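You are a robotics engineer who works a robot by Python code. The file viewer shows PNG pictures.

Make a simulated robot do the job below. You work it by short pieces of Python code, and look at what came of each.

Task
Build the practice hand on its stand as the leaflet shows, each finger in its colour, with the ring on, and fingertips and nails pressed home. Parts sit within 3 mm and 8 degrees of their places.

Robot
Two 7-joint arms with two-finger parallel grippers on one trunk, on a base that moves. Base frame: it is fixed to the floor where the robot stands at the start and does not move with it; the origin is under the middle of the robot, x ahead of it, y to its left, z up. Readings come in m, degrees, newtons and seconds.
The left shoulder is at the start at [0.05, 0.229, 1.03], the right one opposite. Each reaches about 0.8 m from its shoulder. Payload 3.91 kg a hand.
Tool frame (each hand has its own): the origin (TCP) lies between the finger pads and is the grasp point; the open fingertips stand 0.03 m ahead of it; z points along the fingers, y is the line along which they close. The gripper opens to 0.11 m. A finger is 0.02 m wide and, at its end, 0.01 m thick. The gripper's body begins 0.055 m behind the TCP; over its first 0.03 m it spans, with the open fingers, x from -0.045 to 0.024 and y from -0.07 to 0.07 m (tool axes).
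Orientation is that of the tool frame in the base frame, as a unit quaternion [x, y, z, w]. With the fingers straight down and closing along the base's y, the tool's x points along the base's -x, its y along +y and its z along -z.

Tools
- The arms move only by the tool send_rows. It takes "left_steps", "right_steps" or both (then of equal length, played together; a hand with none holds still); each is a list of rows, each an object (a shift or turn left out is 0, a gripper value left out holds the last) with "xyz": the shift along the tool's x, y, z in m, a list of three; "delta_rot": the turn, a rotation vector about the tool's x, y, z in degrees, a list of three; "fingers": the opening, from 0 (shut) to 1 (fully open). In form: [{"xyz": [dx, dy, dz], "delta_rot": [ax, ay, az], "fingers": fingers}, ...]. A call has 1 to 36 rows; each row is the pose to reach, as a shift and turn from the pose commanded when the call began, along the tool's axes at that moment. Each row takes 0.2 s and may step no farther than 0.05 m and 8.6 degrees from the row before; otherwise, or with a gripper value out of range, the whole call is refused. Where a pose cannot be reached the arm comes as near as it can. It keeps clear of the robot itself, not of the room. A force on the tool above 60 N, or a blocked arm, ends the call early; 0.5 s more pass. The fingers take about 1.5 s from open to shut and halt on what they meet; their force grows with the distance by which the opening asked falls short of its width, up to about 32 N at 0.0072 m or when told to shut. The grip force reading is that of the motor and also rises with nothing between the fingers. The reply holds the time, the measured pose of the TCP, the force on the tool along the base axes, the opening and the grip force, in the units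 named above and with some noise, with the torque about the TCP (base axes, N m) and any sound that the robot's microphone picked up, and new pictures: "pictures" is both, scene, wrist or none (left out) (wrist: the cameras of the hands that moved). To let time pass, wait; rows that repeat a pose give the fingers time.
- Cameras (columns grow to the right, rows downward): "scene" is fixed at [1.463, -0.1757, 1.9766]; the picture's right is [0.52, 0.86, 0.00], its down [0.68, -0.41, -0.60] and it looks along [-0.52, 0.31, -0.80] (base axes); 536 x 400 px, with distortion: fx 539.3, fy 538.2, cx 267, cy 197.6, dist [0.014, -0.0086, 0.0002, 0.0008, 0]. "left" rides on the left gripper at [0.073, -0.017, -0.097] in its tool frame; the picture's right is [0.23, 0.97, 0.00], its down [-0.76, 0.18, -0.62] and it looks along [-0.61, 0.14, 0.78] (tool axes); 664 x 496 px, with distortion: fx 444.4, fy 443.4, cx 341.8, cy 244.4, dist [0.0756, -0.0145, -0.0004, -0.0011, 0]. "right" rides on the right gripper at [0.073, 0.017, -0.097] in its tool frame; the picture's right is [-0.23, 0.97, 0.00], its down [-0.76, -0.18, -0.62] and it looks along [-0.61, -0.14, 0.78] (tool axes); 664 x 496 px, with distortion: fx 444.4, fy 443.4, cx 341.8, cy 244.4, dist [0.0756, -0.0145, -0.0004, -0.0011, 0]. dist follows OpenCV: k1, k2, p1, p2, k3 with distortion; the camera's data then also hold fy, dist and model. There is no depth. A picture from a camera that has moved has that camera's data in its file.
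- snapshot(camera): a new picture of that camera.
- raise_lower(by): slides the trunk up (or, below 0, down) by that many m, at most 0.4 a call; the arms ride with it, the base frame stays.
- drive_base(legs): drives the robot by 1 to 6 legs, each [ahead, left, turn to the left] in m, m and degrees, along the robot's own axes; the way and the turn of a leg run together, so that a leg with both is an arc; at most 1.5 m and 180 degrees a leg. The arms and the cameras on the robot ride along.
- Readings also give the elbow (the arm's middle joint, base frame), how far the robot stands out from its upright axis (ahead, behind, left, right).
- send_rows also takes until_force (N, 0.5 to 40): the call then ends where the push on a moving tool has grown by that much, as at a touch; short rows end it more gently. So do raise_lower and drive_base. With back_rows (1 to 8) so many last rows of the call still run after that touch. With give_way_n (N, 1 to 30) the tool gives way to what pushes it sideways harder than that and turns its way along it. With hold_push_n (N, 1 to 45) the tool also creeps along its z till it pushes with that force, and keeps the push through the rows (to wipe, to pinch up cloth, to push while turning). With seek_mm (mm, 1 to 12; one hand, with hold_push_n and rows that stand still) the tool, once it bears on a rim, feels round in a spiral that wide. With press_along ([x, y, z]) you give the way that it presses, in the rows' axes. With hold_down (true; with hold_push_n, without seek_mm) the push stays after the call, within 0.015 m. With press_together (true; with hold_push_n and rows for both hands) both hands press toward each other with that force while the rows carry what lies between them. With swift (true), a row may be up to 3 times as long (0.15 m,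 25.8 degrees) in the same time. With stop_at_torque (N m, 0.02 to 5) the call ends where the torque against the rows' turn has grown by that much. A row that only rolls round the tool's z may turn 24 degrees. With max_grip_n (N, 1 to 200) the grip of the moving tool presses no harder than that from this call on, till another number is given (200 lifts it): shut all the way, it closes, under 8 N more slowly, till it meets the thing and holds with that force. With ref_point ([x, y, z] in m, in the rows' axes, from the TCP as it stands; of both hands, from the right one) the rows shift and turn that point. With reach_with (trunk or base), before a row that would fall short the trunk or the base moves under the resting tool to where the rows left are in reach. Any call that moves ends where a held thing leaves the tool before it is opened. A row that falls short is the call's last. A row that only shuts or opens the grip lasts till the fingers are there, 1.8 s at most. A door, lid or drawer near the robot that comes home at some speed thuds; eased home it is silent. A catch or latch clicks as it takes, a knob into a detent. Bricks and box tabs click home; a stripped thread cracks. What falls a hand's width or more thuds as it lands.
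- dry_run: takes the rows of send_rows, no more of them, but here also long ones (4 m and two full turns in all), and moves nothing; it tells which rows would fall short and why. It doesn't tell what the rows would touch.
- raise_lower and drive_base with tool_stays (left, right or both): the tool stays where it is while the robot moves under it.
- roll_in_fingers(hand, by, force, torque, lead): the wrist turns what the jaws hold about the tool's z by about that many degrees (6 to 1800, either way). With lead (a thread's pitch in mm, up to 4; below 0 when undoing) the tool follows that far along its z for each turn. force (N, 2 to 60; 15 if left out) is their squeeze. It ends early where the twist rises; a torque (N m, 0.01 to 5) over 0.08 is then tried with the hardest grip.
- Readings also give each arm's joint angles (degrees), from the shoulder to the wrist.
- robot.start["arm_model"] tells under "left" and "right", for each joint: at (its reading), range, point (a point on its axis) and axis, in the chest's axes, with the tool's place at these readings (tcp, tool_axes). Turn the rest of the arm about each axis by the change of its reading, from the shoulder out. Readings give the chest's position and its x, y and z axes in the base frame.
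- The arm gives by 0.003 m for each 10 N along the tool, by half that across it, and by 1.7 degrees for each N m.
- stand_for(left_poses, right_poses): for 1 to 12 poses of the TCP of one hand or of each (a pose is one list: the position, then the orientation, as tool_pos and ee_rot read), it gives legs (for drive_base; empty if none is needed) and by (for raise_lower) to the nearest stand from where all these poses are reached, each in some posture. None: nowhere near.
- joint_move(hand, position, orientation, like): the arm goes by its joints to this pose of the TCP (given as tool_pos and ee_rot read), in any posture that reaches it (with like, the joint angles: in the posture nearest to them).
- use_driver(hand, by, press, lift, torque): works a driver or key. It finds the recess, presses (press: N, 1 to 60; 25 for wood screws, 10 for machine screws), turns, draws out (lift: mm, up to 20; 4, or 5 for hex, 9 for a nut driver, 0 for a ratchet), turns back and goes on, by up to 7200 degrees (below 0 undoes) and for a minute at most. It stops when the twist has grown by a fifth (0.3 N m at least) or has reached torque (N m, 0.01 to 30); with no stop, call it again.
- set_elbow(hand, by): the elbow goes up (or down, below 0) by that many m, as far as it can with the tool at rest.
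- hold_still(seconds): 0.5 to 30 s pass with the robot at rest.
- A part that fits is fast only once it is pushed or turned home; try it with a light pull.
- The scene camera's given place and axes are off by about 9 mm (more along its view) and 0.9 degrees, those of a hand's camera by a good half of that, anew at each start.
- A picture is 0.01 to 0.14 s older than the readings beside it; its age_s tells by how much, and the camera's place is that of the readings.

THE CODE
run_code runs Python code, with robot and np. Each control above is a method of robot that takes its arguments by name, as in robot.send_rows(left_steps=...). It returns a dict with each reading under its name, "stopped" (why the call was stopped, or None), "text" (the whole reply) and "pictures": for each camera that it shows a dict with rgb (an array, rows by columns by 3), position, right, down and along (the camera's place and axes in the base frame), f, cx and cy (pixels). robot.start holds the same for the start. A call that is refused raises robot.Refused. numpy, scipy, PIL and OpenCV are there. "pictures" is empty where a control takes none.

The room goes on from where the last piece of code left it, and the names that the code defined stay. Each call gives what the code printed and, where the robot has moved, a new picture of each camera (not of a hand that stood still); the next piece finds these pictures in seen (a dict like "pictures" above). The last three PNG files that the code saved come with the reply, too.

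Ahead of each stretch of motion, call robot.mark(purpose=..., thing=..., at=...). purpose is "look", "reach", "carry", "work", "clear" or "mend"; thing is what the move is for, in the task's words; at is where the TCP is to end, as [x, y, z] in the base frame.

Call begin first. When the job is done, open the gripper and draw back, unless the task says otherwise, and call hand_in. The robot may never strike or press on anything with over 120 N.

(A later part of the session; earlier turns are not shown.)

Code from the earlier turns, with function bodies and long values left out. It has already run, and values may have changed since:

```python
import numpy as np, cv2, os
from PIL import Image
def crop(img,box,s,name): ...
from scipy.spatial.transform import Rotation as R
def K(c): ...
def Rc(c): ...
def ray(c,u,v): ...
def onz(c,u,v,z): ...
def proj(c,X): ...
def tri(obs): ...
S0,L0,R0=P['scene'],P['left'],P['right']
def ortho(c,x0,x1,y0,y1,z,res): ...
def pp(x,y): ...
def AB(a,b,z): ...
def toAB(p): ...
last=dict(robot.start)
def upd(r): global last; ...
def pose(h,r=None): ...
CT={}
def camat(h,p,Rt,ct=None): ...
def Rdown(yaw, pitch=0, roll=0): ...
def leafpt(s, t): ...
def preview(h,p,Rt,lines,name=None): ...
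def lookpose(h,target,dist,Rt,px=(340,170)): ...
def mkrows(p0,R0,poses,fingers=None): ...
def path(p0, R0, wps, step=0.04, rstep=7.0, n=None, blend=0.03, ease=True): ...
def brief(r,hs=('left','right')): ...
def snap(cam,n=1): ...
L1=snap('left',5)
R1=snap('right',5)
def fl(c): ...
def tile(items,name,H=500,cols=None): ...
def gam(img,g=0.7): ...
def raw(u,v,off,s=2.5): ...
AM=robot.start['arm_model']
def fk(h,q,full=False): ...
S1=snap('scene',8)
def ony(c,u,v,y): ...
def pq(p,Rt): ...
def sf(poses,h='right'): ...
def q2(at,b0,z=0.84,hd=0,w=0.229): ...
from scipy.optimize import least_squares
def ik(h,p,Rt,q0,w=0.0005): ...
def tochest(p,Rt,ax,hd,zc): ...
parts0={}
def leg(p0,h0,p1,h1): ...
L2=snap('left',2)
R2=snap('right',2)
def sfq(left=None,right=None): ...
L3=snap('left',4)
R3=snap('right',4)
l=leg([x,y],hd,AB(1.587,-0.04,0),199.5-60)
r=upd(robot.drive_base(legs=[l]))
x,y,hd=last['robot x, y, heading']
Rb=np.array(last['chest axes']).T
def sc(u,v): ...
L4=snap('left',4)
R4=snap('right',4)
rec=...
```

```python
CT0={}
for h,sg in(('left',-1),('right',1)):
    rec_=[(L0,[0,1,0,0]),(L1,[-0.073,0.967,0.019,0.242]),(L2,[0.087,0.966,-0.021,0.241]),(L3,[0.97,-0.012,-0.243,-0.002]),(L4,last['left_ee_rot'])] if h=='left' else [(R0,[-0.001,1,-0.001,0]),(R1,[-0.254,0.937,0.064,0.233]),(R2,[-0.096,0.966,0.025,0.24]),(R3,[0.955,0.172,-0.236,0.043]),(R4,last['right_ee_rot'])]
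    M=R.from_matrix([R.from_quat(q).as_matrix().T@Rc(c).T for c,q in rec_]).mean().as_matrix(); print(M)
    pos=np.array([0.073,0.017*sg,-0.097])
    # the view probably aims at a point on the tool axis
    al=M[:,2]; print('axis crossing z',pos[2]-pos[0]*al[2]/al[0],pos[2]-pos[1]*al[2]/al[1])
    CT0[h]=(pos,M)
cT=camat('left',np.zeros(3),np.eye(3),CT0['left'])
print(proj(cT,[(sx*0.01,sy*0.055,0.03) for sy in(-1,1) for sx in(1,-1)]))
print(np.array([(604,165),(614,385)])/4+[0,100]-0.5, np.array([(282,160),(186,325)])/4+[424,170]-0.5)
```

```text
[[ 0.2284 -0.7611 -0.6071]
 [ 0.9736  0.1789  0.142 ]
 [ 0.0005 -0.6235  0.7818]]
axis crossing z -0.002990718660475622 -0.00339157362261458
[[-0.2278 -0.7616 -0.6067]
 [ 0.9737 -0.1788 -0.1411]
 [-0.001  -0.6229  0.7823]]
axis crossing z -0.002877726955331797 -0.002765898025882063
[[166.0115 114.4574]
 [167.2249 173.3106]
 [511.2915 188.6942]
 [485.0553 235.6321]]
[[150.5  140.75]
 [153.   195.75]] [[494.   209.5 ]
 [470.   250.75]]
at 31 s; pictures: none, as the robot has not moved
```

```python
CH=np.array(last['chest position']); RB=np.array(last['chest axes']).T
def ikw(h,p,Rt,q0,ch=None):
    ch=CH if ch is None else ch
    q,e,er=ik(h,RB.T@(p-ch),RB.T@Rt,q0); el=toAB(ch+RB@fk(h,q,True)[2][3]); return q,e,er,el
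q=[70,50,-70,90,90,-85,0]
for nm,pt,yaw,pit in [('V1',(1.0,0.12,1.02),170,0),('V2',(1.06,-0.12,1.08),199.5,5),('pre',(1.01,-0.17,0.96),199.5,50),('palm',(0.935,-0.17,0.895),199.5,50),('lift',(0.935,-0.17,0.96),199.5,50),('mid',(0.9,0.0,0.96),155,50),('place',(0.887,0.117,0.91),109.5,50),('g1',(0.956,-0.32,0.84),109.5,0),('r1',(1.047,-0.139,0.84),109.5,0),('thumb',(0.887,0.21,0.96),109.5,0),('mid',(0.887,0.14,1.06),109.5,0),('nail',(0.8,-0.25,0.84),109.5,0),('nail',(0.8,-0.046,0.84),109.5,0)]:
    q,e,er,el=ikw('left',AB(*pt),Rdown(yaw,pit),q); print(nm,np.round(q),round(e,4),round(er,1),el)
```

```text
V1 [ 95.  75. -85.  97.  93. -99.  53.] 0.0 0.0 [ 1.0592 -0.1706  1.1603]
V2 [ 71. 127. -55. 126. 106. -97.  64.] 0.0 0.0 [ 1.2198 -0.3789  1.2154]
pre [  67.  140. -101.  144.   19.  -54.  100.] 0.0001 0.0 [ 1.2797 -0.399   1.2323]
palm [  64.  123. -107.  125.   11.  -48.  111.] 0.0 0.0 [ 1.1982 -0.3669  1.2116]
lift [ 57. 131. -92. 129.  25. -46. 102.] 0.0 0.0 [ 1.2268 -0.3712  1.2511]
mid [ 30. 117. -65. 114.  30. -12.  80.] 0.0 0.0 [ 1.1435 -0.3007  1.2594]
place [-42. 113.  -6.  78.  22.  35.  71.] 0.0 0.0 [ 1.0686 -0.1727  1.2236]
g1 [-25. 119. -77.  86.  25.  34.  45.] 0.0 0.0 [ 1.0912 -0.1987  1.2697]
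r1 [-31. 136. -53. 120.  19.   8.  67.] 0.0 0.0 [ 1.1074 -0.1208  1.324 ]
thumb [-65. 145.  16.  47. -31.  69. 136.] 0.0 0.0 [1.0935 0.0108 1.2403]
mid [-44. 133.  19.  60. -47.  80. 140.] 0.0 0.0 [ 1.0895 -0.0786  1.2908]
nail [-10.  83.  -8.  36. -79.  74.  94.] 0.0 0.0 [ 1.0906 -0.2531  1.1074]
nail [  39.   68.  -31.   44. -109.   85.  118.] 0.0 0.0 [ 1.0717 -0.1708  1.0623]
at 31 s; pictures: none, as the robot has not moved
```

```python
def rot(ax,deg):
    t=np.radians(deg); c,s=np.cos(t),np.sin(t); x,y,z=ax
    Kx=np.array([[0,-z,y],[z,0,-x],[-y,x,0]]); return np.eye(3)+s*Kx+(1-c)*Kx@Kx
AX={h:np.round(fk(h,[0]*7,True)[3]) for h in('left','right')}
RT0=np.diag([-1.,1,-1])
def aik(h,p,Rt,psi,ch=None):
    # analytic IK; psi: elbow swivel, 0 = straight below the shoulder-wrist line, >0 outward
    ch=CH if ch is None else ch; sg=1 if h=='left' else -1; A=AX[h]
    p=RB.T@(p-ch); Rt=RB.T@Rt; S=np.array([0.05,0.229*sg,0]); W=p-0.19*Rt[:,2]; d=np.linalg.norm(W-S)
    u0=np.array([0.02,0,-0.31]); f0=np.array([-0.02,0,-0.30]); lu,lf=np.linalg.norm(u0),np.linalg.norm(f0)
    if d>lu+lf: return []
    bend=180-np.degrees(np.arccos((lu*lu+lf*lf-d*d)/(2*lu*lf))); q4=bend+np.degrees(np.arctan(.02/.31)+np.arctan(.02/.30))
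    w0=u0+rot(A[3],q4)@f0; n=(W-S)/d
    dn=np.array([0,0,-1.]); dn=dn-n*(dn@n); dn/=np.linalg.norm(dn); out=np.cross(n,dn)*sg
    e=np.cos(np.radians(psi))*dn+np.sin(np.radians(psi))*out
    n0=w0/np.linalg.norm(w0); e0=u0-n0*(u0@n0); e0/=np.linalg.norm(e0)
    R3=np.array([n,e,np.cross(n,e)]).T@np.array([n0,e0,np.cross(n0,e0)])
    y,x,z=R.from_matrix(R3).as_euler('YXZ',degrees=True); sols=[]
    for (y_,x_,z_) in((y,x,z),(y+180,180-x,z+180)):
        q1=y_*A[0][1]; q2=x_*A[1][0]; q3=z_*A[2][2]
        if x_==180-x and sg<0: q2=(-180-x)*A[1][0]
        Rw=(R3@rot(A[3],q4)).T@Rt@RT0.T; a,b,c=R.from_matrix(Rw).as_euler('ZYZ',degrees=True)
        for (a_,b_,c_) in((a,b,c),(a+180,-b,c+180)):
            q=(np.array([q1,q2,q3,q4,a_*A[4][2],b_*A[5][1],c_*A[6][2]])+180)%360-180
            rng=np.array(AM[h]['range']); m=np.minimum(q-rng[:,0],rng[:,1]-q).min()
            if m>0: sols.append((q,m,toAB(ch+RB@(S+R3@u0))))
    return sols
s=aik('left',AB(1,0.12,1.02),Rdown(170),60); print(s); print(toAB(CH+RB@fk('left',s[0][0])[0]))
keys=[('V1',(1.0,0.12,1.02),170,0),('V2',(1.06,-0.12,1.08),199.5,5),('palm45',(0.935,-0.17,0.895),199.5,45),('palm0',(0.95,-0.17,0.93),19.5,0),('place45',(0.887,0.117,0.91),109.5,45),('g1',(0.956,-0.32,0.84),109.5,0),('r1',(1.047,-0.139,0.84),109.5,0),('r1hi',(1.0,-0.1,1.05),109.5,0),('thumb',(0.887,0.21,0.96),109.5,0),('mid',(0.887,0.14,1.06),109.5,0),('nail',(0.8,-0.25,0.84),109.5,0)]
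for nm,pt,yaw,pit in keys:
    print(nm)
    for psi in (-90,-60,-30,0,30,60,90,120):
        s=aik('left',AB(*pt),Rdown(yaw,pit),psi)
        print('  ',psi,[(np.round(q).astype(int).tolist(),int(m)) for q,m,el in s if q[5]<0 or 'palm4' in nm or 'place' in nm])
```

```text
[]
Traceback (most recent call last):
  File "code29", line 29, in <module>
    s=aik('left',AB(1,0.12,1.02),Rdown(170),60); print(s); print(toAB(CH+RB@fk('left',s[0][0])[0]))
                                                                                      ~^^^
IndexError: list index out of range
at 31 s; pictures: none, as the robot has not moved
```

```python
s=aik('left',AB(1,0.12,1.02),Rdown(170),90); print(s); print(toAB(CH+RB@fk('left',s[0][0])[0]))
keys=[('V1',(1.0,0.12,1.02),170,0),('V2',(1.06,-0.12,1.08),199.5,5),('palm45',(0.935,-0.17,0.895),199.5,45),('palm0',(0.95,-0.17,0.93),19.5,0),('place45',(0.887,0.117,0.91),109.5,45),('g1',(0.956,-0.32,0.84),109.5,0),('r1',(1.047,-0.139,0.84),109.5,0),('r1hi',(1.0,-0.1,1.05),109.5,0),('thumb',(0.887,0.21,0.96),109.5,0),('mid',(0.887,0.14,1.06),109.5,0),('nail',(0.8,-0.25,0.84),109.5,0)]
for nm,pt,yaw,pit in keys:
    print(nm)
    for psi in (-90,-60,-30,0,30,60,90,120):
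        s=aik('left',AB(*pt),Rdown(yaw,pit),psi)
        s=[(np.round(q).astype(int).tolist(),int(m)) for q,m,el in s if q[5]<0 or 'palm4' in nm or 'place' in nm]
        if s: print('  ',psi,s)
```

```text
[(array([ 110.568 ,   74.4147, -103.9738,   96.569 ,   96.0983,  -95.1995,
         52.5211]), np.float64(19.8005132181749), array([ 1.0611, -0.1729,  1.1807])), (array([ 110.568 ,   74.4147, -103.9738,   96.569 ,  -83.9017,   95.1995,
       -127.4789]), np.float64(19.8005132181749), array([ 1.0611, -0.1729,  1.1807]))]
[1.     0.1201 1.02  ]
V1
   -90 [([96, -20, 86, 97, -96, -95, -47], 3)]
   90 [([111, 74, -104, 97, 96, -95, 53], 19)]
   120 [([-29, 122, 18, 97, 117, -73, 46], 25)]
V2
   -90 [([101, -1, 70, 126, -106, -98, -67], 17)]
   90 [([72, 127, -55, 126, 106, -97, 64], 17)]
   120 [([43, 143, -49, 126, 120, -72, 54], 3)]
palm45
   -90 [([79, 9, 111, 124, -25, -74, -87], 20), ([79, 9, 111, 124, 155, 74, 93], 8)]
   -60 [([54, 3, 98, 124, -16, -83, -61], 20), ([54, 3, 98, 124, 164, 83, 119], 0)]
   -30 [([28, 2, 84, 124, -5, -88, -35], 20)]
   0 [([3, 8, 71, 124, 8, -87, -8], 20)]
   30 [([-22, 18, 62, 124, 19, -81, 18], 20), ([-22, 18, 62, 124, -161, 81, -162], 2)]
   60 [([-46, 32, 57, 124, 26, -71, 43], 19), ([-46, 32, 57, 124, -154, 71, -137], 10)]
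   90 [([105, 135, -120, 124, 28, -58, 70], 12), ([105, 135, -120, 124, -152, 58, -110], 12)]
   120 [([67, 124, -105, 124, 23, -46, 100], 20), ([67, 124, -105, 124, -157, 46, -80], 6)]
palm0
   -90 [([87, 19, 94, 101, -87, -88, 120], 27)]
   -60 [([63, 20, 82, 101, -67, -110, 126], 4)]
   60 [([-42, 55, 65, 101, 67, -110, -142], 4), ([138, 125, -115, 101, 67, -110, -142], 4)]
   90 [([96, 118, -98, 101, 87, -88, -136], 27)]
   120 [([47, 119, -75, 101, 106, -64, -139], 27)]
place45
   -90 [([80, 10, 99, 79, -43, -103, -118], 11), ([80, 10, 99, 79, 137, 103, 62], 11)]
   -60 [([62, 10, 79, 79, -14, -112, -100], 2)]
   -30 [([44, 17, 59, 79, 17, -112, -80], 2), ([44, 17, 59, 79, -163, 112, 100], 0)]
   0 [([28, 29, 42, 79, 45, -102, -62], 12), ([28, 29, 42, 79, -135, 102, 118], 12)]
   30 [([15, 44, 26, 79, 69, -86, -52], 29), ([15, 44, 26, 79, -111, 86, 128], 29)]
   60 [([6, 62, 10, 79, 92, -67, -49], 47), ([6, 62, 10, 79, -88, 67, 131], 40)]
   90 [([10, 80, -18, 79, 118, -48, -55], 46), ([10, 80, -18, 79, -62, 48, 125], 46)]
   120 [([-44, 101, 14, 79, 157, -35, -76], 7), ([-44, 101, 14, 79, -23, 35, 104], 21)]
g1
   -90 [([75, 43, 110, 86, -80, -80, -162], 10)]
   -60 [([50, 37, 104, 86, -58, -99, -154], 16)]
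   -30 [([26, 34, 96, 86, -32, -113, -139], 1)]
   30 [([-22, 36, 78, 86, 32, -113, -95], 1), ([158, 144, -102, 86, 32, -113, -95], 1)]
   60 [([-47, 41, 71, 86, 58, -99, -80], 16), ([133, 139, -109, 86, 58, -99, -80], 8)]
   90 [([106, 132, -112, 86, 80, -80, -72], 15)]
   120 [([76, 124, -110, 86, 102, -59, -73], 22)]
r1
   -90 [([79, 5, 109, 120, -72, -80, -158], 14)]
   -60 [([54, 0, 94, 120, -57, -104, -147], 10)]
   60 [([-42, 38, 52, 120, 57, -104, -43], 10), ([138, 142, -128, 120, 57, -104, -43], 5)]
   90 [([108, 127, -122, 120, 72, -80, -32], 20)]
   120 [([62, 117, -98, 120, 84, -55, -26], 24)]
r1hi
   -90 [([98, 3, 78, 112, -102, -98, -146], 17)]
   90 [([71, 115, -61, 112, 102, -98, -30], 17)]
   120 [([34, 130, -47, 112, 119, -74, -39], 16)]
thumb
   -90 [([90, 3, 90, 47, -90, -90, -80], 24)]
   -60 [([79, 6, 63, 47, -62, -102, -77], 13)]
   -30 [([70, 13, 37, 47, -32, -111, -68], 4)]
   0 [([65, 24, 11, 47, 0, -114, -56], 1)]
   30 [([65, 36, -17, 47, 32, -111, -44], 4)]
   60 [([74, 45, -50, 47, 62, -102, -35], 13)]
   90 [([90, 49, -90, 47, 90, -90, -32], 24)]
   120 [([106, 45, -130, 47, 118, -78, -35], 17)]
mid
   -90 [([99, 3, 84, 60, -95, -99, -93], 15)]
   -60 [([85, 7, 59, 60, -69, -114, -91], 0)]
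   60 [([81, 57, -51, 60, 69, -114, -33], 0)]
   90 [([109, 61, -102, 60, 95, -99, -31], 15)]
   120 [([131, 53, -147, 60, 121, -85, -36], 0), ([-49, 127, 33, 60, 121, -85, -36], 17)]
nail
   -90 [([71, 55, 110, 36, -86, -79, -122], 33)]
   -60 [([56, 53, 93, 36, -58, -88, -119], 27)]
   -30 [([41, 54, 76, 36, -29, -94, -113], 20)]
   0 [([26, 57, 60, 36, 0, -97, -104], 18)]
   30 [([12, 63, 43, 36, 29, -94, -95], 20)]
   60 [([0, 70, 26, 36, 58, -88, -88], 27)]
   90 [([-10, 79, 6, 36, 86, -79, -85], 33)]
   120 [([18, 87, -50, 36, 115, -70, -87], 33)]
at 31 s; pictures: none, as the robot has not moved
```

```python
def circ(c,r,n=24): t=np.linspace(0,2*np.pi,n); return np.array([AB(c[0]+r*np.cos(x),c[1]+r*np.sin(x),c[2]) for x in t])
world=[circ((0.887,0.133,0.795),0.075),circ((0.887,0.133,0.815),0.008),np.array([AB(*p) for p in[(0.767,0.007,.79),(1.089,0.007,.79),(1.089,-0.354,.79),(0.767,-0.354,.79),(0.767,0.007,.79)]])]
world+=[circ(p,0.009,10) for p in parts0.values()]
world+=[np.array([AB(a,-0.17,0.925),AB(a,-0.17,1.0)]) for a in(0.8775,0.9,0.9255,0.952)]+[circ((0.919,-0.173,0.79),0.025),np.array([AB(0.845,-0.172,0.88),AB(0.845,-0.172,0.92)])]
def prev(h,p,Rt,lines=None):
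    c=camat(h,p,Rt,CT0[h]); im=(L4 if h=='left' else R4)['rgb'].copy()//2
    for L in (lines or world):
        if ((L-c['position'])@c['along']).min()<0.03: continue
        q=proj(c,L); 
        if np.abs(q).max()<1500: cv2.polylines(im,[q.astype(np.int32)],False,(255,255,0),1)
    return im[::-1,::-1]
V1=(AB(0.99,0.10,0.99),Rdown(175,0)); V2=(AB(1.05,-0.10,1.04),Rdown(192,3)); V3=(AB(1.02,-0.17,0.98),Rdown(199.5,30))
OBS_R=Rdown(199.5+14+8,97); OBS_p=lookpose('right',AB(0.887,0.145,0.935),0.35,OBS_R,px=(335,175)); print(toAB(OBS_p))
hand=[circ((0.887,0.133,0.795),0.075)]+[np.array([AB(0.887,b,0.93),AB(0.887,b,1.04)]) for b in(0.1,0.125,0.15,0.175)]+[np.array([AB(0.887,0.21,0.88),AB(0.887,0.21,0.95)])]
Image.fromarray(np.vstack([np.hstack([prev('left',*V1),prev('left',*V2)]),np.hstack([prev('left',*V3),prev('right',OBS_p,OBS_R,hand)])])).save('a.png')
for psi in (-30,0,30,60,90): print(psi,[(np.round(q).astype(int).tolist(),int(m),el) for q,m,el in aik('right',OBS_p,OBS_R,psi)])
```

```text
[1.0762 0.1917 0.8151]
-30 []
0 []
30 []
60 []
90 []
at 31 s; pictures: a.png
```

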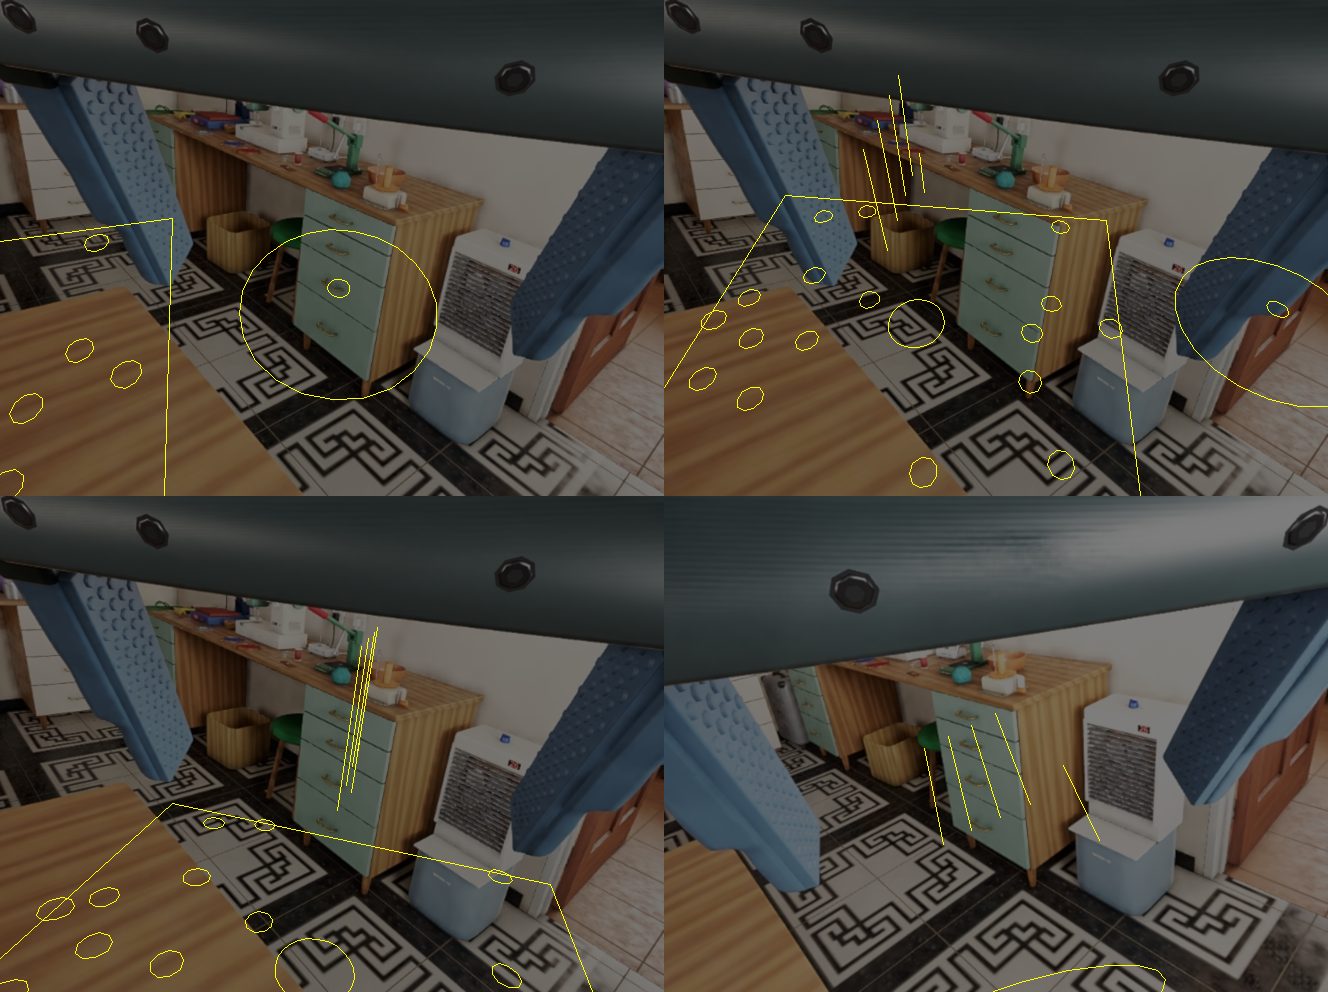

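```python
CAM={'left':L4,'right':R4}; LOG=[]
def tool_from_cam(h,c):
    U,_,Vt=np.linalg.svd(Rc(c).T@CT0[h][1].T); Rt=U@Vt
    return np.array(c['position'])-Rt@CT0[h][0],Rt
def cur(h='left'): return tool_from_cam(h,CAM[h])
def refresh(h='left',n=1):
    CAM[h]=snap(h,n); return CAM[h]
def rep(r,h='left'):
    p,Rt=cur(h); zt_=Rt[:,2]
    print('t',r['time_s'],'stop',r['stopped'],'| tcp',toAB(p),'rd',toAB(r[h+'_tool_pos']),'yaw %.2f'%(np.degrees(np.arctan2(Rt[1,1],Rt[0,1]))-90),'zaxis',toAB(zt_),'F',toAB(r[h+'_contact_force']).round(1),'w',r[h+'_gripper_width'],'g',r[h+'_finger_force'])
    print('   j',r[h+'_joint angles'],'el',toAB(r[h+'_elbow']),'chest z',r['chest position'][2],{k:v for k,v in r.items() if k not in robot.start and 'allow' not in k})
def go(wps,h='left',fingers=None,dry=True,nsnap=3,step=0.04,rstep=7.0,n=None,blend=0.03,ease=True,**kw):
    p0,R0_=cur(h); ps=path(p0,R0_,wps,step=step,rstep=rstep,n=n,blend=blend,ease=ease)
    if callable(fingers): fingers=[fingers((i+1)/len(ps)) for i in range(len(ps))]
    rows=mkrows(p0,R0_,ps,fingers)
    if dry:
        t=robot.dry_run(**{h+'_steps':rows})['text']
        if 'every row is in reach' not in t: print('DRY:',t); raise RuntimeError('not in reach')
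    r=upd(robot.send_rows(**{h+'_steps':rows},**kw)); refresh(h,nsnap); rep(r,h)
    print('   err',toAB(cur(h)[0]-wps[-1][0])*1000,'mm',np.degrees(R.from_matrix(cur(h)[1]@wps[-1][1].T).as_rotvec()).round(2)); return r
def mark(purpose,thing,p): robot.mark(purpose=purpose,thing=thing,at=[float(v) for v in p])
def show(c,name='a.png',box=None,s=2):
    im=Image.fromarray(c['rgb'])
    if box: im=im.crop(box)
    im.resize((int(im.width*s),int(im.height*s)),Image.BICUBIC).save(name)
V1=(AB(0.985,0.09,0.97),Rdown(175,0))
mark('reach','palm, passing the stand',V1[0])
r=go([V1],nsnap=6); A1=CAM['left']; show(A1)
```

```text
t 33.4 stop None | tcp [0.9843 0.0905 0.9689] rd [0.9842 0.0907 0.9681] yaw -185.15 zaxis [ 0.0007 -0.0004 -1.    ] F [-0.7 -0.4 -0.3] w 0.1102 g 0.1
   j [-49.8, 102.9, 44.8, 98.1, 97.4, -83.2, 52.8] el [ 1.0667 -0.1965  1.192 ] chest z 1.1491 {}
   err [-0.6765  0.5281 -1.0573] mm [-0.01 -0.05 -0.15]
at 33 s; pictures: scene, left, a.png
```

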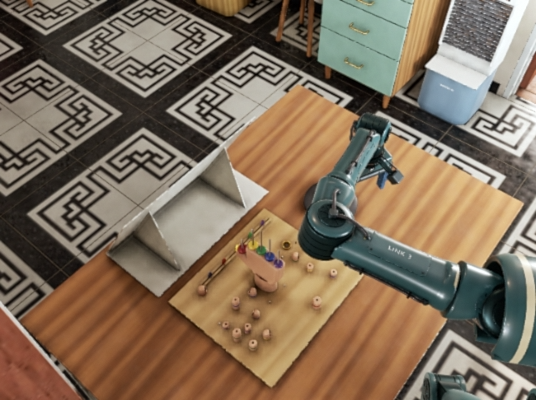

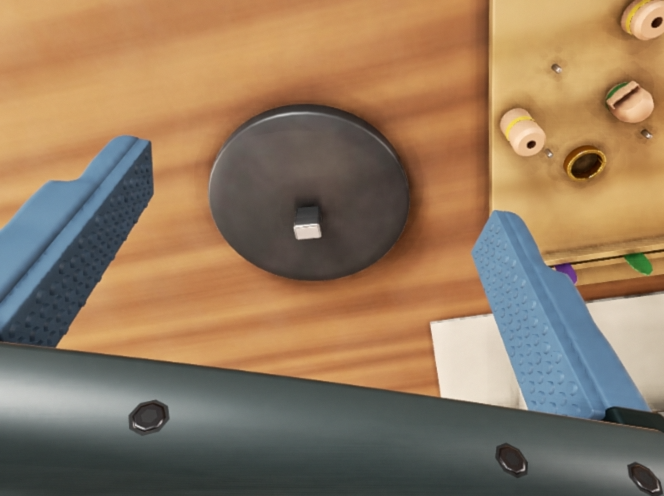

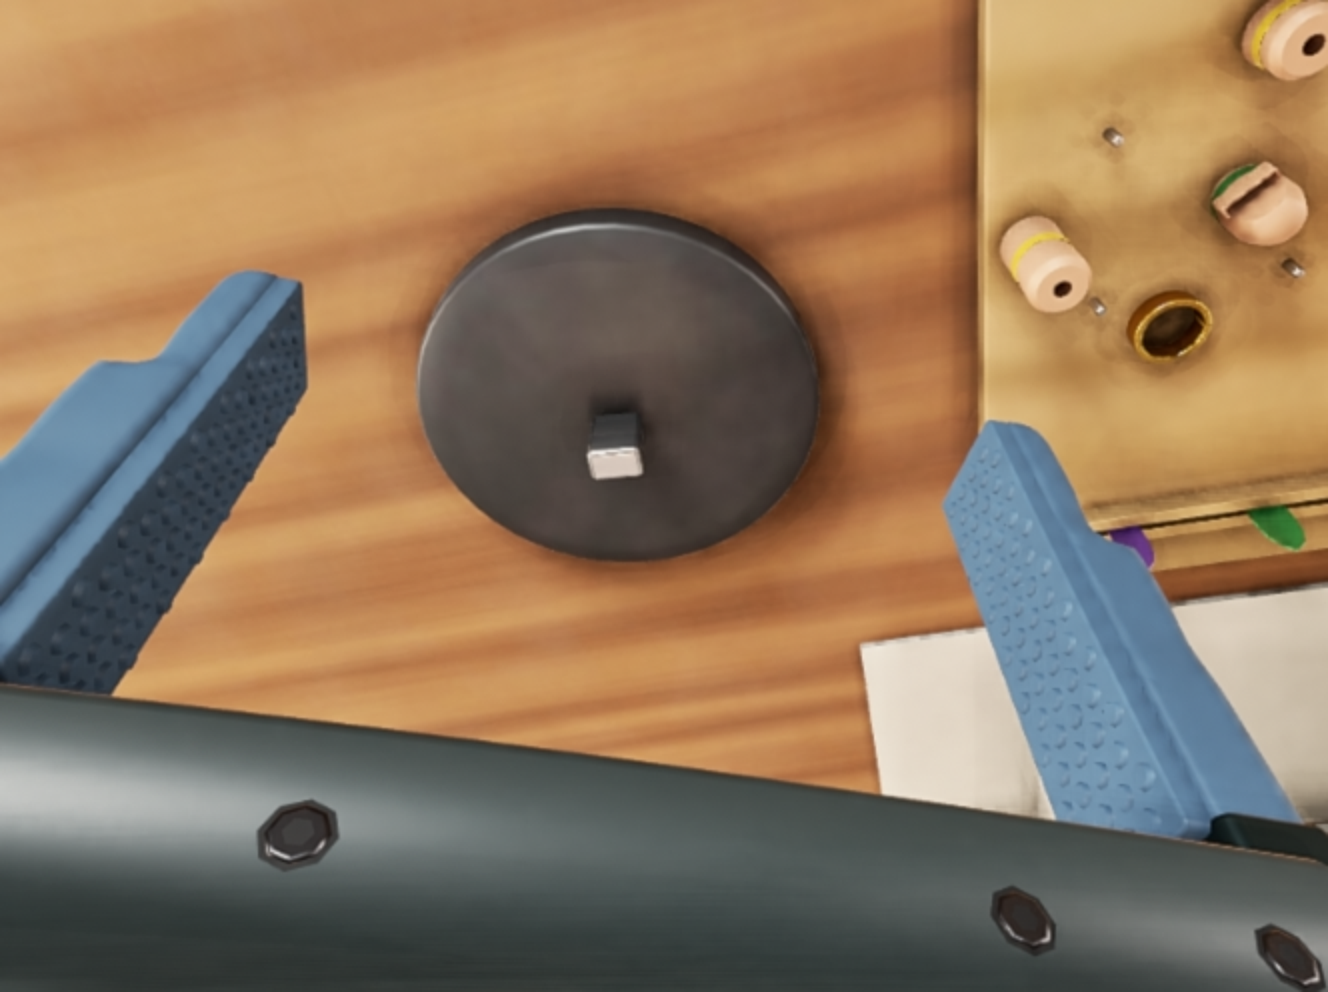

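```python
V2=(AB(1.05,-0.10,1.04),Rdown(200,3))
mark('reach','palm',V2[0])
r=go([V2],nsnap=6,pictures='wrist'); A2=CAM['left']; show(A2)
print(r['pictures']['left']['position'],A2['position'],tool_from_cam('left',r['pictures']['left'])[0],r['left_tool_pos'])
```

```text
t 35.2 stop None | tcp [ 1.0492 -0.1006  1.0401] rd [ 1.0501 -0.1002  1.041 ] yaw -159.94 zaxis [-0.0534  0.0081 -0.9985] F [ 0.9 -0.1 -0.3] w 0.1102 g 0.0
   j [-62.8, 63.3, 89.9, 125.6, 91.4, -115.2, 69.5] el [ 1.1666 -0.3515  1.0949] chest z 1.1504 {}
   err [-0.7759 -0.5965  0.0864] mm [0.44 0.22 0.06]
[1.0904 0.2974 1.1332] [1.0904 0.2974 1.1332] [1.0226 0.2554 1.0401] [1.0233, 0.2561, 1.041]
at 35 s; pictures: scene, left, a.png
```

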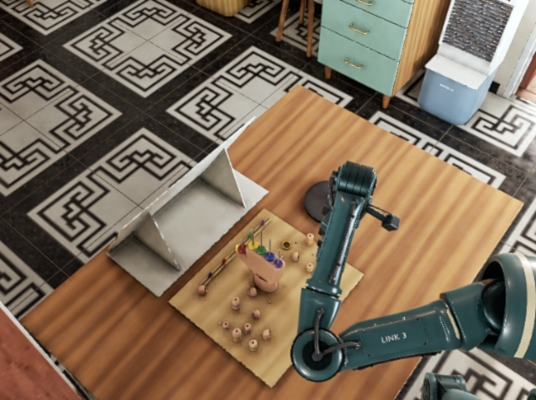

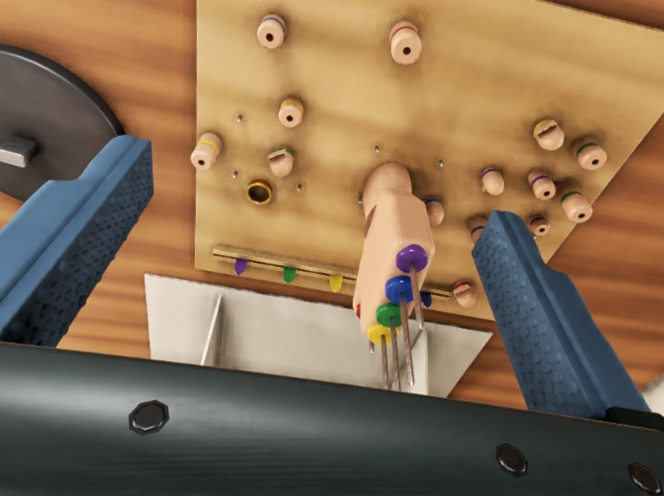

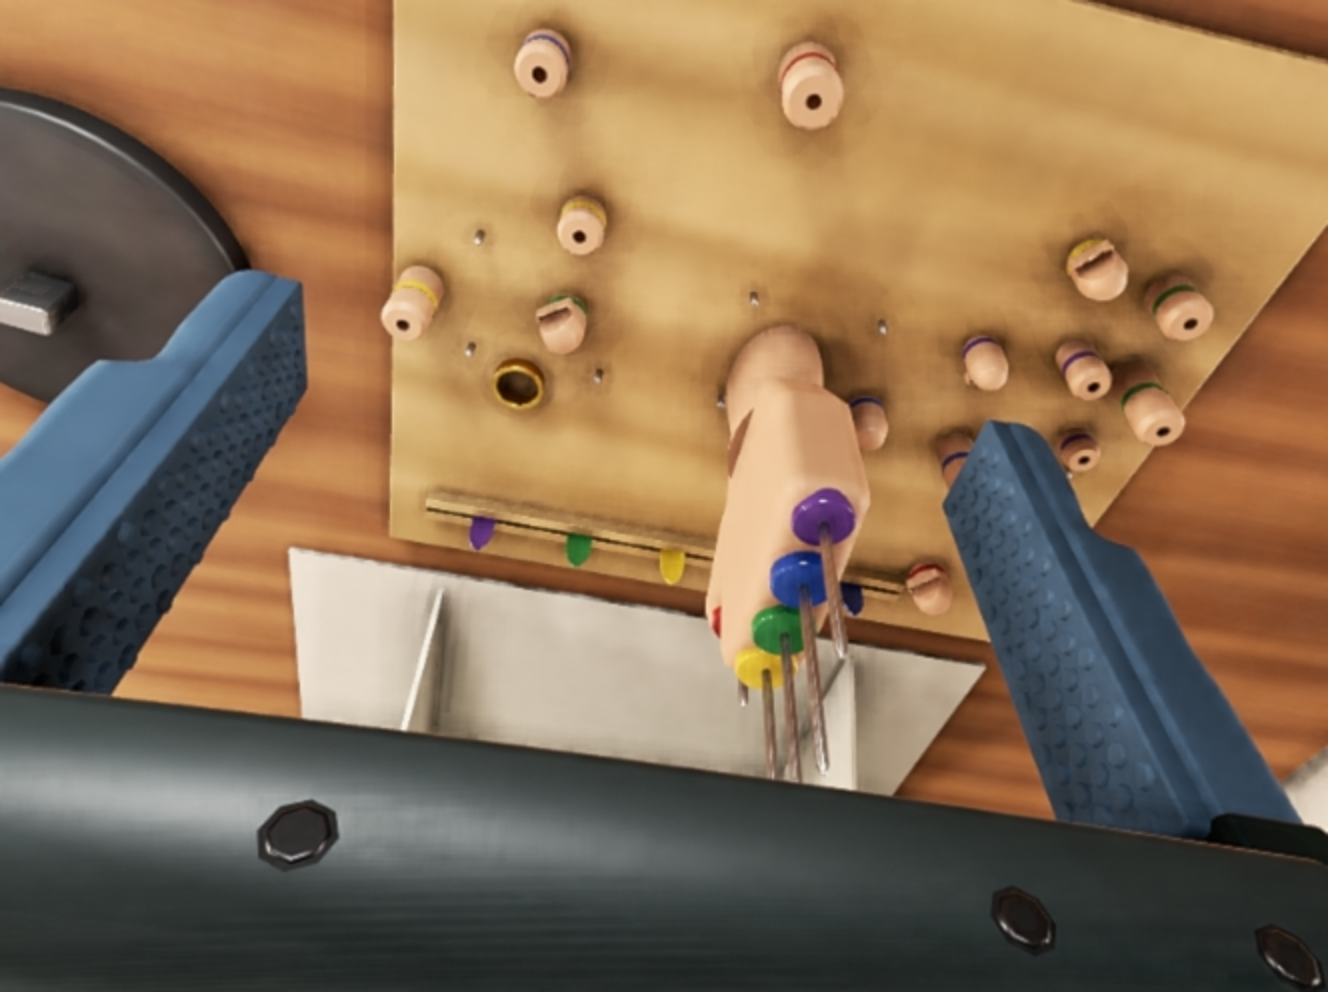

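```python
from PIL import ImageDraw
def zoom(items,name='a.png',half=16,s=10,cols=4,g=0.8,marks=None):
    # items: (cam,u,v); crops centred on integer pixel, with ticks each 4 px
    n=len(items); W=2*half*s; rows=(n+cols-1)//cols; out=Image.new('RGB',(min(n,cols)*(W+4),rows*(W+4)))
    for i,it in enumerate(items):
        c,u,v=it[:3]; u0,v0=int(round(u)),int(round(v))
        M=np.array([[1/s,0,u0-half],[0,1/s,v0-half]],float)
        im=cv2.warpAffine(gam(c['rgb'],g),M,(W,W),flags=cv2.INTER_CUBIC|cv2.WARP_INVERSE_MAP); im=Image.fromarray(im); d=ImageDraw.Draw(im)
        tk=5 if half<=25 else 10
        for k in range(-half,half+1):
            if (u0+k)%tk==0: d.line([((k+half)*s,0),((k+half)*s,8)],fill=(0,255,255)); d.text(((k+half)*s+2,8),str(u0+k),fill=(0,0,255))
            if (v0+k)%tk==0: d.line([(0,(k+half)*s),(8,(k+half)*s)],fill=(0,255,255)); d.text((10,(k+half)*s-5),str(v0+k),fill=(0,0,255))
        pts=[(u,v)] if len(it)==3 else it[3]
        for (a_,b_) in pts:
            x,y=(a_-u0+half)*s,(b_-v0+half)*s; d.ellipse([x-1.5,y-1.5,x+1.5,y+1.5],fill=(0,255,0))
        if len(it)>4:
            for L in it[4]: d.line([((a_-u0+half)*s,(b_-v0+half)*s) for a_,b_ in L],fill=(0,255,255))
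        out.paste(im,((i%cols)*(W+4),(i//cols)*(W+4)))
    out.save(name)
zoom([(A1,307,226),(A2,14,154),(L3,462,52),(L0,360,366),(A1,430,322),(A2,144,274),(L3,509,118),(L0,286,274),(A2,195,269),(L3,558,105),(L0,246,297),(A2,213,254)],half=20,s=8)
zoom([(A1,531,144),(A2,201,162),(L3,622,15),(A1,656,22),(A2,289,118),(A1,558,69),(A2,239,119),(A1,549,154),(A2,235,175),(A1,649,135),(A2,299,188),(L3,632,15)],name='b.png',half=16,s=10)
```

```text
at 35 s; pictures: a.png, b.png
```

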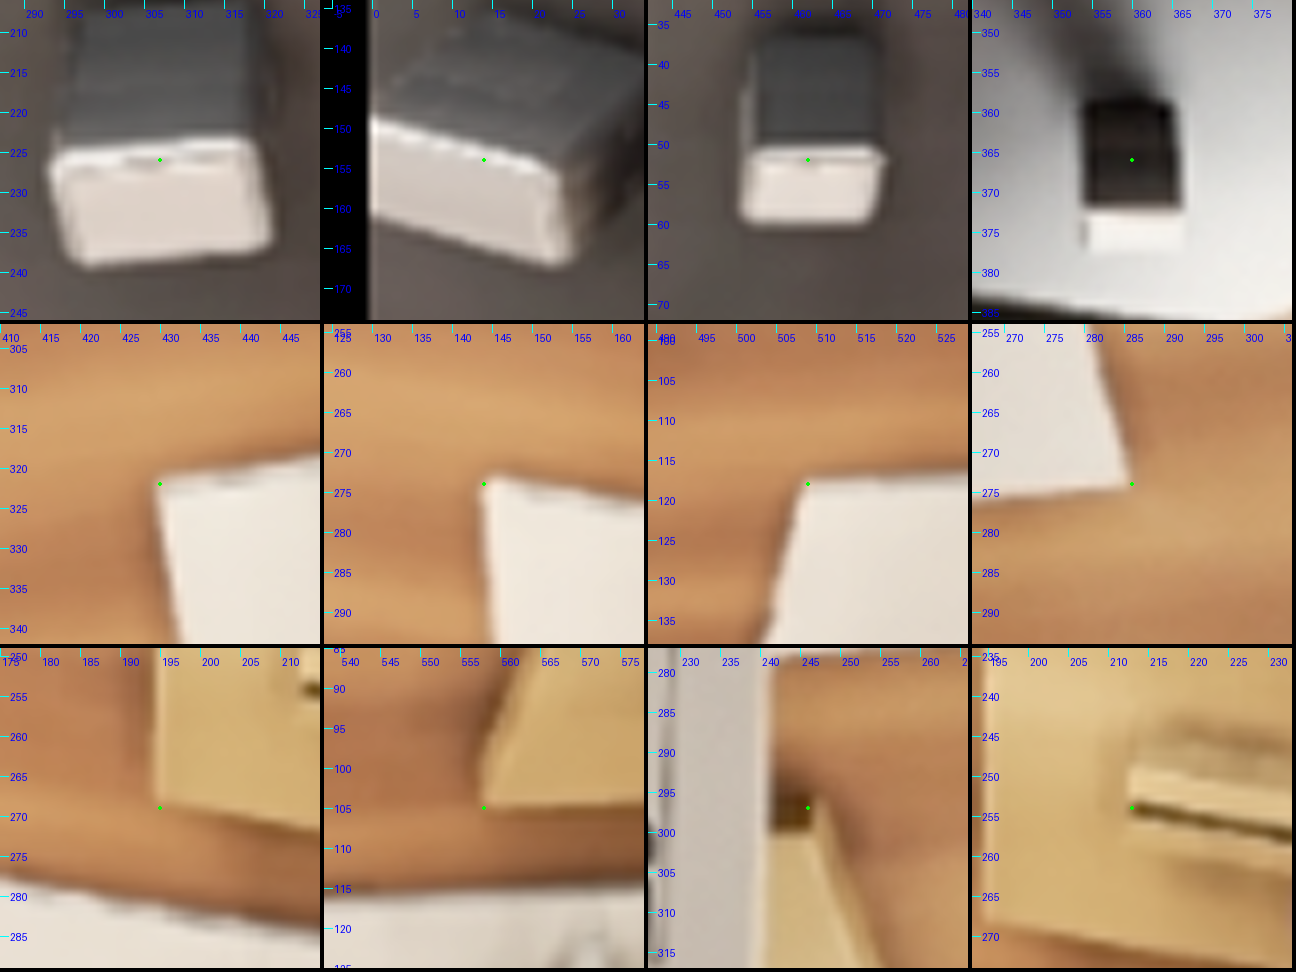

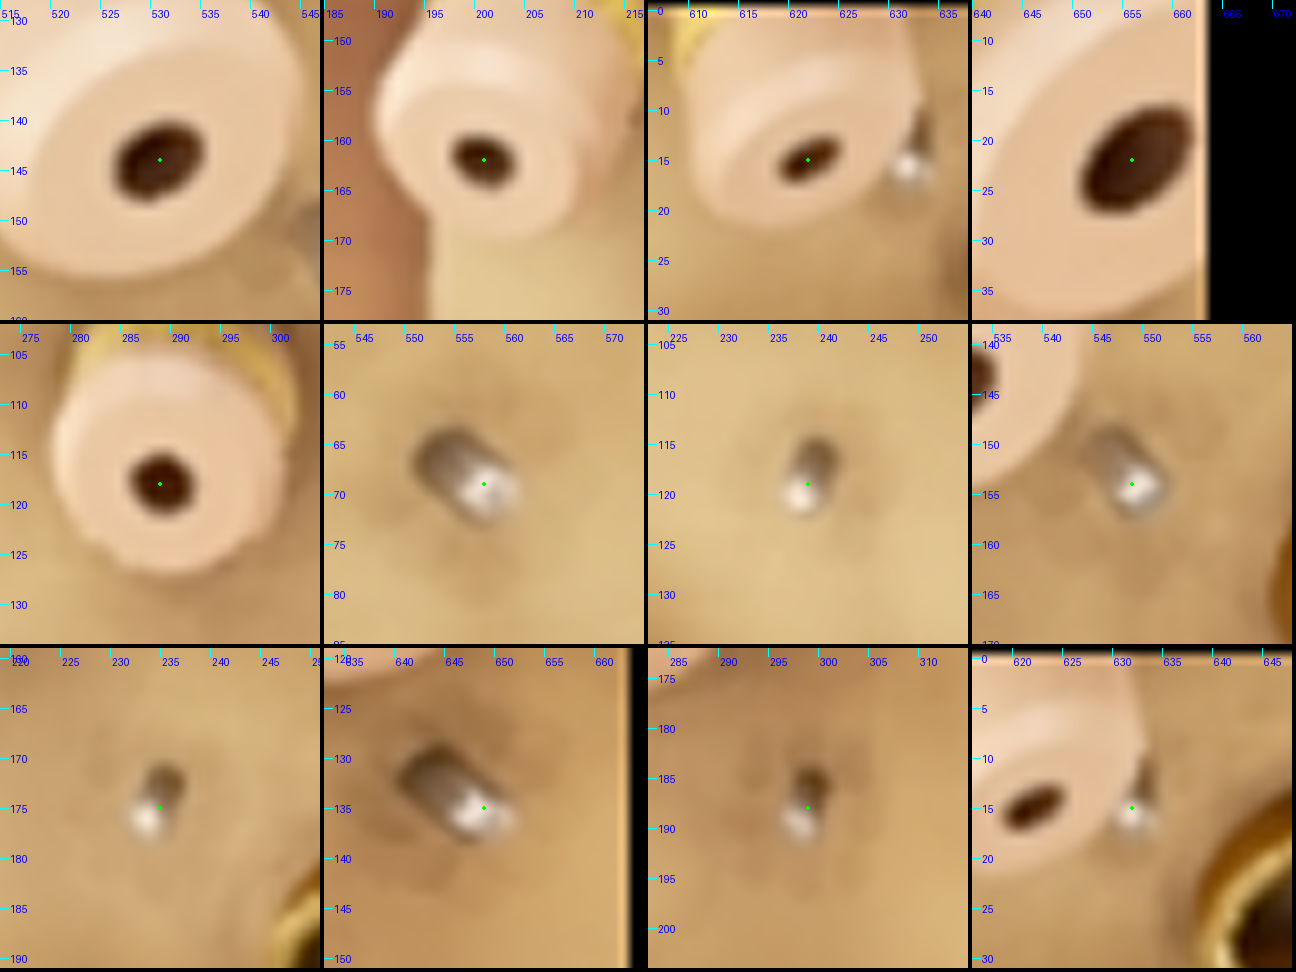

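```python
CTc={h:(CT0[h][0].copy(),CT0[h][1].copy()) for h in CT0}
def cc(c,h='left',ct=None):
    p,Rt=tool_from_cam(h,c); d=camat(h,p,Rt,ct or CTc[h]); d['rgb']=c['rgb']; return d
def fproj(c,X):
    Y=(np.atleast_2d(X)-c['position'])@Rc(c).T; x=Y[:,0]/Y[:,2]; y=Y[:,1]/Y[:,2]
    k1,k2,p1,p2,k3=c['dist']; r2=x*x+y*y; f=1+k1*r2+k2*r2*r2
    return np.stack([c['f']*(x*f+2*p1*x*y+p2*(r2+2*x*x))+c['cx'],c['fy']*(y*f+p1*(r2+2*y*y)+2*p2*x*y)+c['cy']],1)
VIEW=dict(L0=L0,L3=L3,A1=A1,A2=A2)
OBSV=dict(peg=[('A1',307.3,231.7),('L3',462,55.7),('L0',360.2,374.6)],
 leafc=[('A1',429.3,321.3),('A2',143.5,272.7),('L3',508.4,117.4),('L0',286,274.5)],
 trayc=[('A2',194.6,268.5),('L3',557.8,104.8),('L0',246.5,300)],
 y1=[('A1',530.9,144.1),('A2',201,162.1),('L3',622.2,15)], y2=[('A1',656.3,21.9),('A2',289.2,118)],
 pin1=[('A1',558.6,69.8),('A2',238.4,120.2)],pin2=[('A1',549.6,154.4),('A2',234,176.2),('L3',632.2,15.7)],pin3=[('A1',649.2,135.4),('A2',298.3,189.6)])
FING=[((0.01,-0.0551,0.03),(150.5,140.75)),((-0.01,-0.0551,0.03),(153,195.75)),((0.01,0.0551,0.03),(494,209.5)),((-0.01,0.0551,0.03),(470,250.75))]
def bundle(h='left',OB=None,VW=None,fing=None,sf=2.0,st=0.0002,sr=0.02,verbose=True,spx=0.35):
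    OB=OB or OBSV; VW=VW or VIEW; fing=FING if fing is None else fing
    names=list(OB); vs=sorted({o[0] for n in names for o in OB[n]}); tp={v:tool_from_cam(h,VW[v]) for v in vs}
    X0=np.array([tri([(cc(VW[v],h),u,w) for v,u,w in OB[n]])[0] for n in names])
    def unpack(x):
        ct=(CT0[h][0]+x[:3]*1e-3,CT0[h][1]@R.from_rotvec(np.radians(x[3:6])).as_matrix())
        dv=x[6:6+6*len(vs)].reshape(-1,6); X=X0+x[6+6*len(vs):].reshape(-1,3)*1e-3
        cams={v:camat(h,tp[v][0]+dv[i,:3]*st,R.from_rotvec(np.radians(dv[i,3:]*sr)).as_matrix()@tp[v][1],ct) for i,v in enumerate(vs)}
        return ct,dv,X,cams
    byv={v:[(i,u,w) for i,n in enumerate(names) for vv,u,w in OB[n] if vv==v] for v in vs}
    def res(x):
        ct,dv,X,cams=unpack(x); out=[]
        for v in vs:
            o=np.array(byv[v]); out.append(((fproj(cams[v],X[o[:,0].astype(int)])-o[:,1:])/spx).ravel())
        if fing:
            cT=camat(h,np.zeros(3),np.eye(3),ct); out.append(((fproj(cT,np.array([f[0] for f in fing]))-np.array([f[1] for f in fing]))/sf).ravel())
        out+= [dv.ravel(),x[:3]/6,x[3:6]/0.7]; return np.concatenate(out)
    s=least_squares(res,np.zeros(6+6*len(vs)+3*len(names)),loss='soft_l1',f_scale=2.0,x_scale=1.0)
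    ct,dv,X,cams=unpack(s.x); cov=np.linalg.inv(s.jac.T@s.jac); sd=np.sqrt(np.diag(cov))
    print('dt mm',s.x[:3],'+-',sd[:3],'dr',s.x[3:6],'+-',sd[3:6],'cost',s.cost,'n',len(s.fun)-len(s.x))
    if verbose:
        for i,n in enumerate(names): print(n,toAB(X[i]),[ (v,(fproj(cams[v],X[i])[0]-[u,w]).round(1).tolist()) for v,u,w in OB[n]])
        for i,v in enumerate(vs): print(v,(dv[i,:3]*st*1000).round(2),(dv[i,3:]*sr).round(3))
    if fing:
        cT=camat(h,np.zeros(3),np.eye(3),ct); print('fing',(fproj(cT,np.array([f[0] for f in fing]))-np.array([f[1] for f in fing])).round(1).tolist())
    return ct,dict(zip(names,X)),cams
ct,X,cams=bundle(fing=[]); ct,X,cams=bundle(); CTc['left']=ct
```

```text
dt mm [10.1183  3.0987 -1.1247] +- [1.7618 0.8468 2.1556] dr [-0.0156 -0.2321  0.3196] +- [0.2761 0.1066 0.0599] cost 5.8445755778550765 n 20
peg [0.8918 0.1291 0.8238] [('A1', [0.0, -0.1]), ('L3', [-0.0, 0.1]), ('L0', [0.0, -0.0])]
leafc [0.7361 0.0532 0.7822] [('A1', [-0.1, -0.5]), ('A2', [0.1, 0.7]), ('L3', [-0.0, 0.1]), ('L0', [0.2, 0.0])]
trayc [ 0.7662 -0.003   0.7898] [('A2', [-0.2, -0.1]), ('L3', [0.1, 0.0]), ('L0', [-0.2, -0.1])]
y1 [ 0.928  -0.0149  0.8257] [('A1', [0.0, -0.1]), ('A2', [-0.0, 0.2]), ('L3', [-0.0, -0.1])]
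y2 [ 0.9753 -0.0766  0.8112] [('A1', [0.1, 0.1]), ('A2', [0.0, -0.2])]
pin1 [ 0.9566 -0.0368  0.798 ] [('A1', [0.0, 0.1]), ('A2', [0.0, -0.1])]
pin2 [ 0.9014 -0.0369  0.7972] [('A1', [-0.1, 0.0]), ('A2', [-0.0, -0.0]), ('L3', [0.1, 0.0])]
pin3 [ 0.9026 -0.0947  0.7988] [('A1', [0.0, 0.0]), ('A2', [0.0, -0.0])]
A1 [ 0.02  0.   -0.1 ] [ 0.002 -0.006 -0.003]
A2 [-0.03  0.04  0.06] [0.002 0.007 0.001]
L0 [-0.01  0.01 -0.  ] [0.    0.001 0.   ]
L3 [ 0.01 -0.05  0.04] [-0.005  0.001  0.004]
dt mm [7.0409 4.0555 1.3498] +- [0.7244 0.4262 0.6741] dr [ 0.4459 -0.2492  0.2797] +- [0.1249 0.051  0.0516] cost 10.549623332824702 n 28
peg [0.8899 0.1294 0.8187] [('A1', [0.1, -0.1]), ('L3', [-0.1, 0.1]), ('L0', [0.1, 0.0])]
leafc [0.7355 0.0533 0.7772] [('A1', [-0.1, -0.5]), ('A2', [-0.0, 0.5]), ('L3', [0.2, 0.2]), ('L0', [0.1, -0.0])]
trayc [ 0.7654 -0.0028  0.7849] [('A2', [-0.4, -0.2]), ('L3', [0.2, 0.1]), ('L0', [-0.3, -0.1])]
y1 [ 0.9266 -0.0148  0.8215] [('A1', [-0.0, -0.1]), ('A2', [-0.0, 0.2]), ('L3', [0.0, -0.1])]
y2 [ 0.9743 -0.0766  0.8076] [('A1', [0.0, 0.0]), ('A2', [0.0, -0.1])]
pin1 [ 0.9556 -0.0368  0.7942] [('A1', [0.0, 0.0]), ('A2', [0.0, -0.0])]
pin2 [ 0.9004 -0.0369  0.793 ] [('A1', [-0.1, 0.0]), ('A2', [-0.0, 0.1]), ('L3', [0.2, -0.0])]
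pin3 [ 0.9016 -0.0947  0.7947] [('A1', [-0.0, -0.1]), ('A2', [-0.0, 0.1])]
A1 [ 0.12  0.09 -0.21] [ 0.006 -0.009 -0.   ]
A2 [-0.17  0.07  0.15] [ 0.004  0.014 -0.003]
L0 [-0.02 -0.02 -0.01] [-0.001  0.002 -0.001]
L3 [ 0.07 -0.14  0.05] [-0.012 -0.002  0.012]
fing [[2.2, -0.6], [2.1, 0.0], [-0.5, -0.6], [-0.3, 3.0]]
at 35 s; pictures: none, as the robot has not moved
```

```python
SS=dict(S1); SS['rgb']=np.clip(np.mean([S1['rgb'],S0['rgb']],0),0,255).astype(np.uint8) ; SS=S1
zoom([(SS,331.2,194.6),(SS,268.8,191.6),(SS,264,208),(SS,310,235.5),(SS,309.3,265),(SS,333,271),(SS,316.6,299.5),(SS,252.5,342.3),(SS,236.3,330.5),(SS,247,325.5),(SS,225.5,324),(SS,235.3,299.3)],half=8,s=20)
zoom([(SS,262,247),(A2,400,305)],name='b.png',half=32,s=10)
zoom([(A2,400,320)],name='c.png',half=85,s=6)
```

```text
at 35 s; pictures: a.png, b.png, c.png
```

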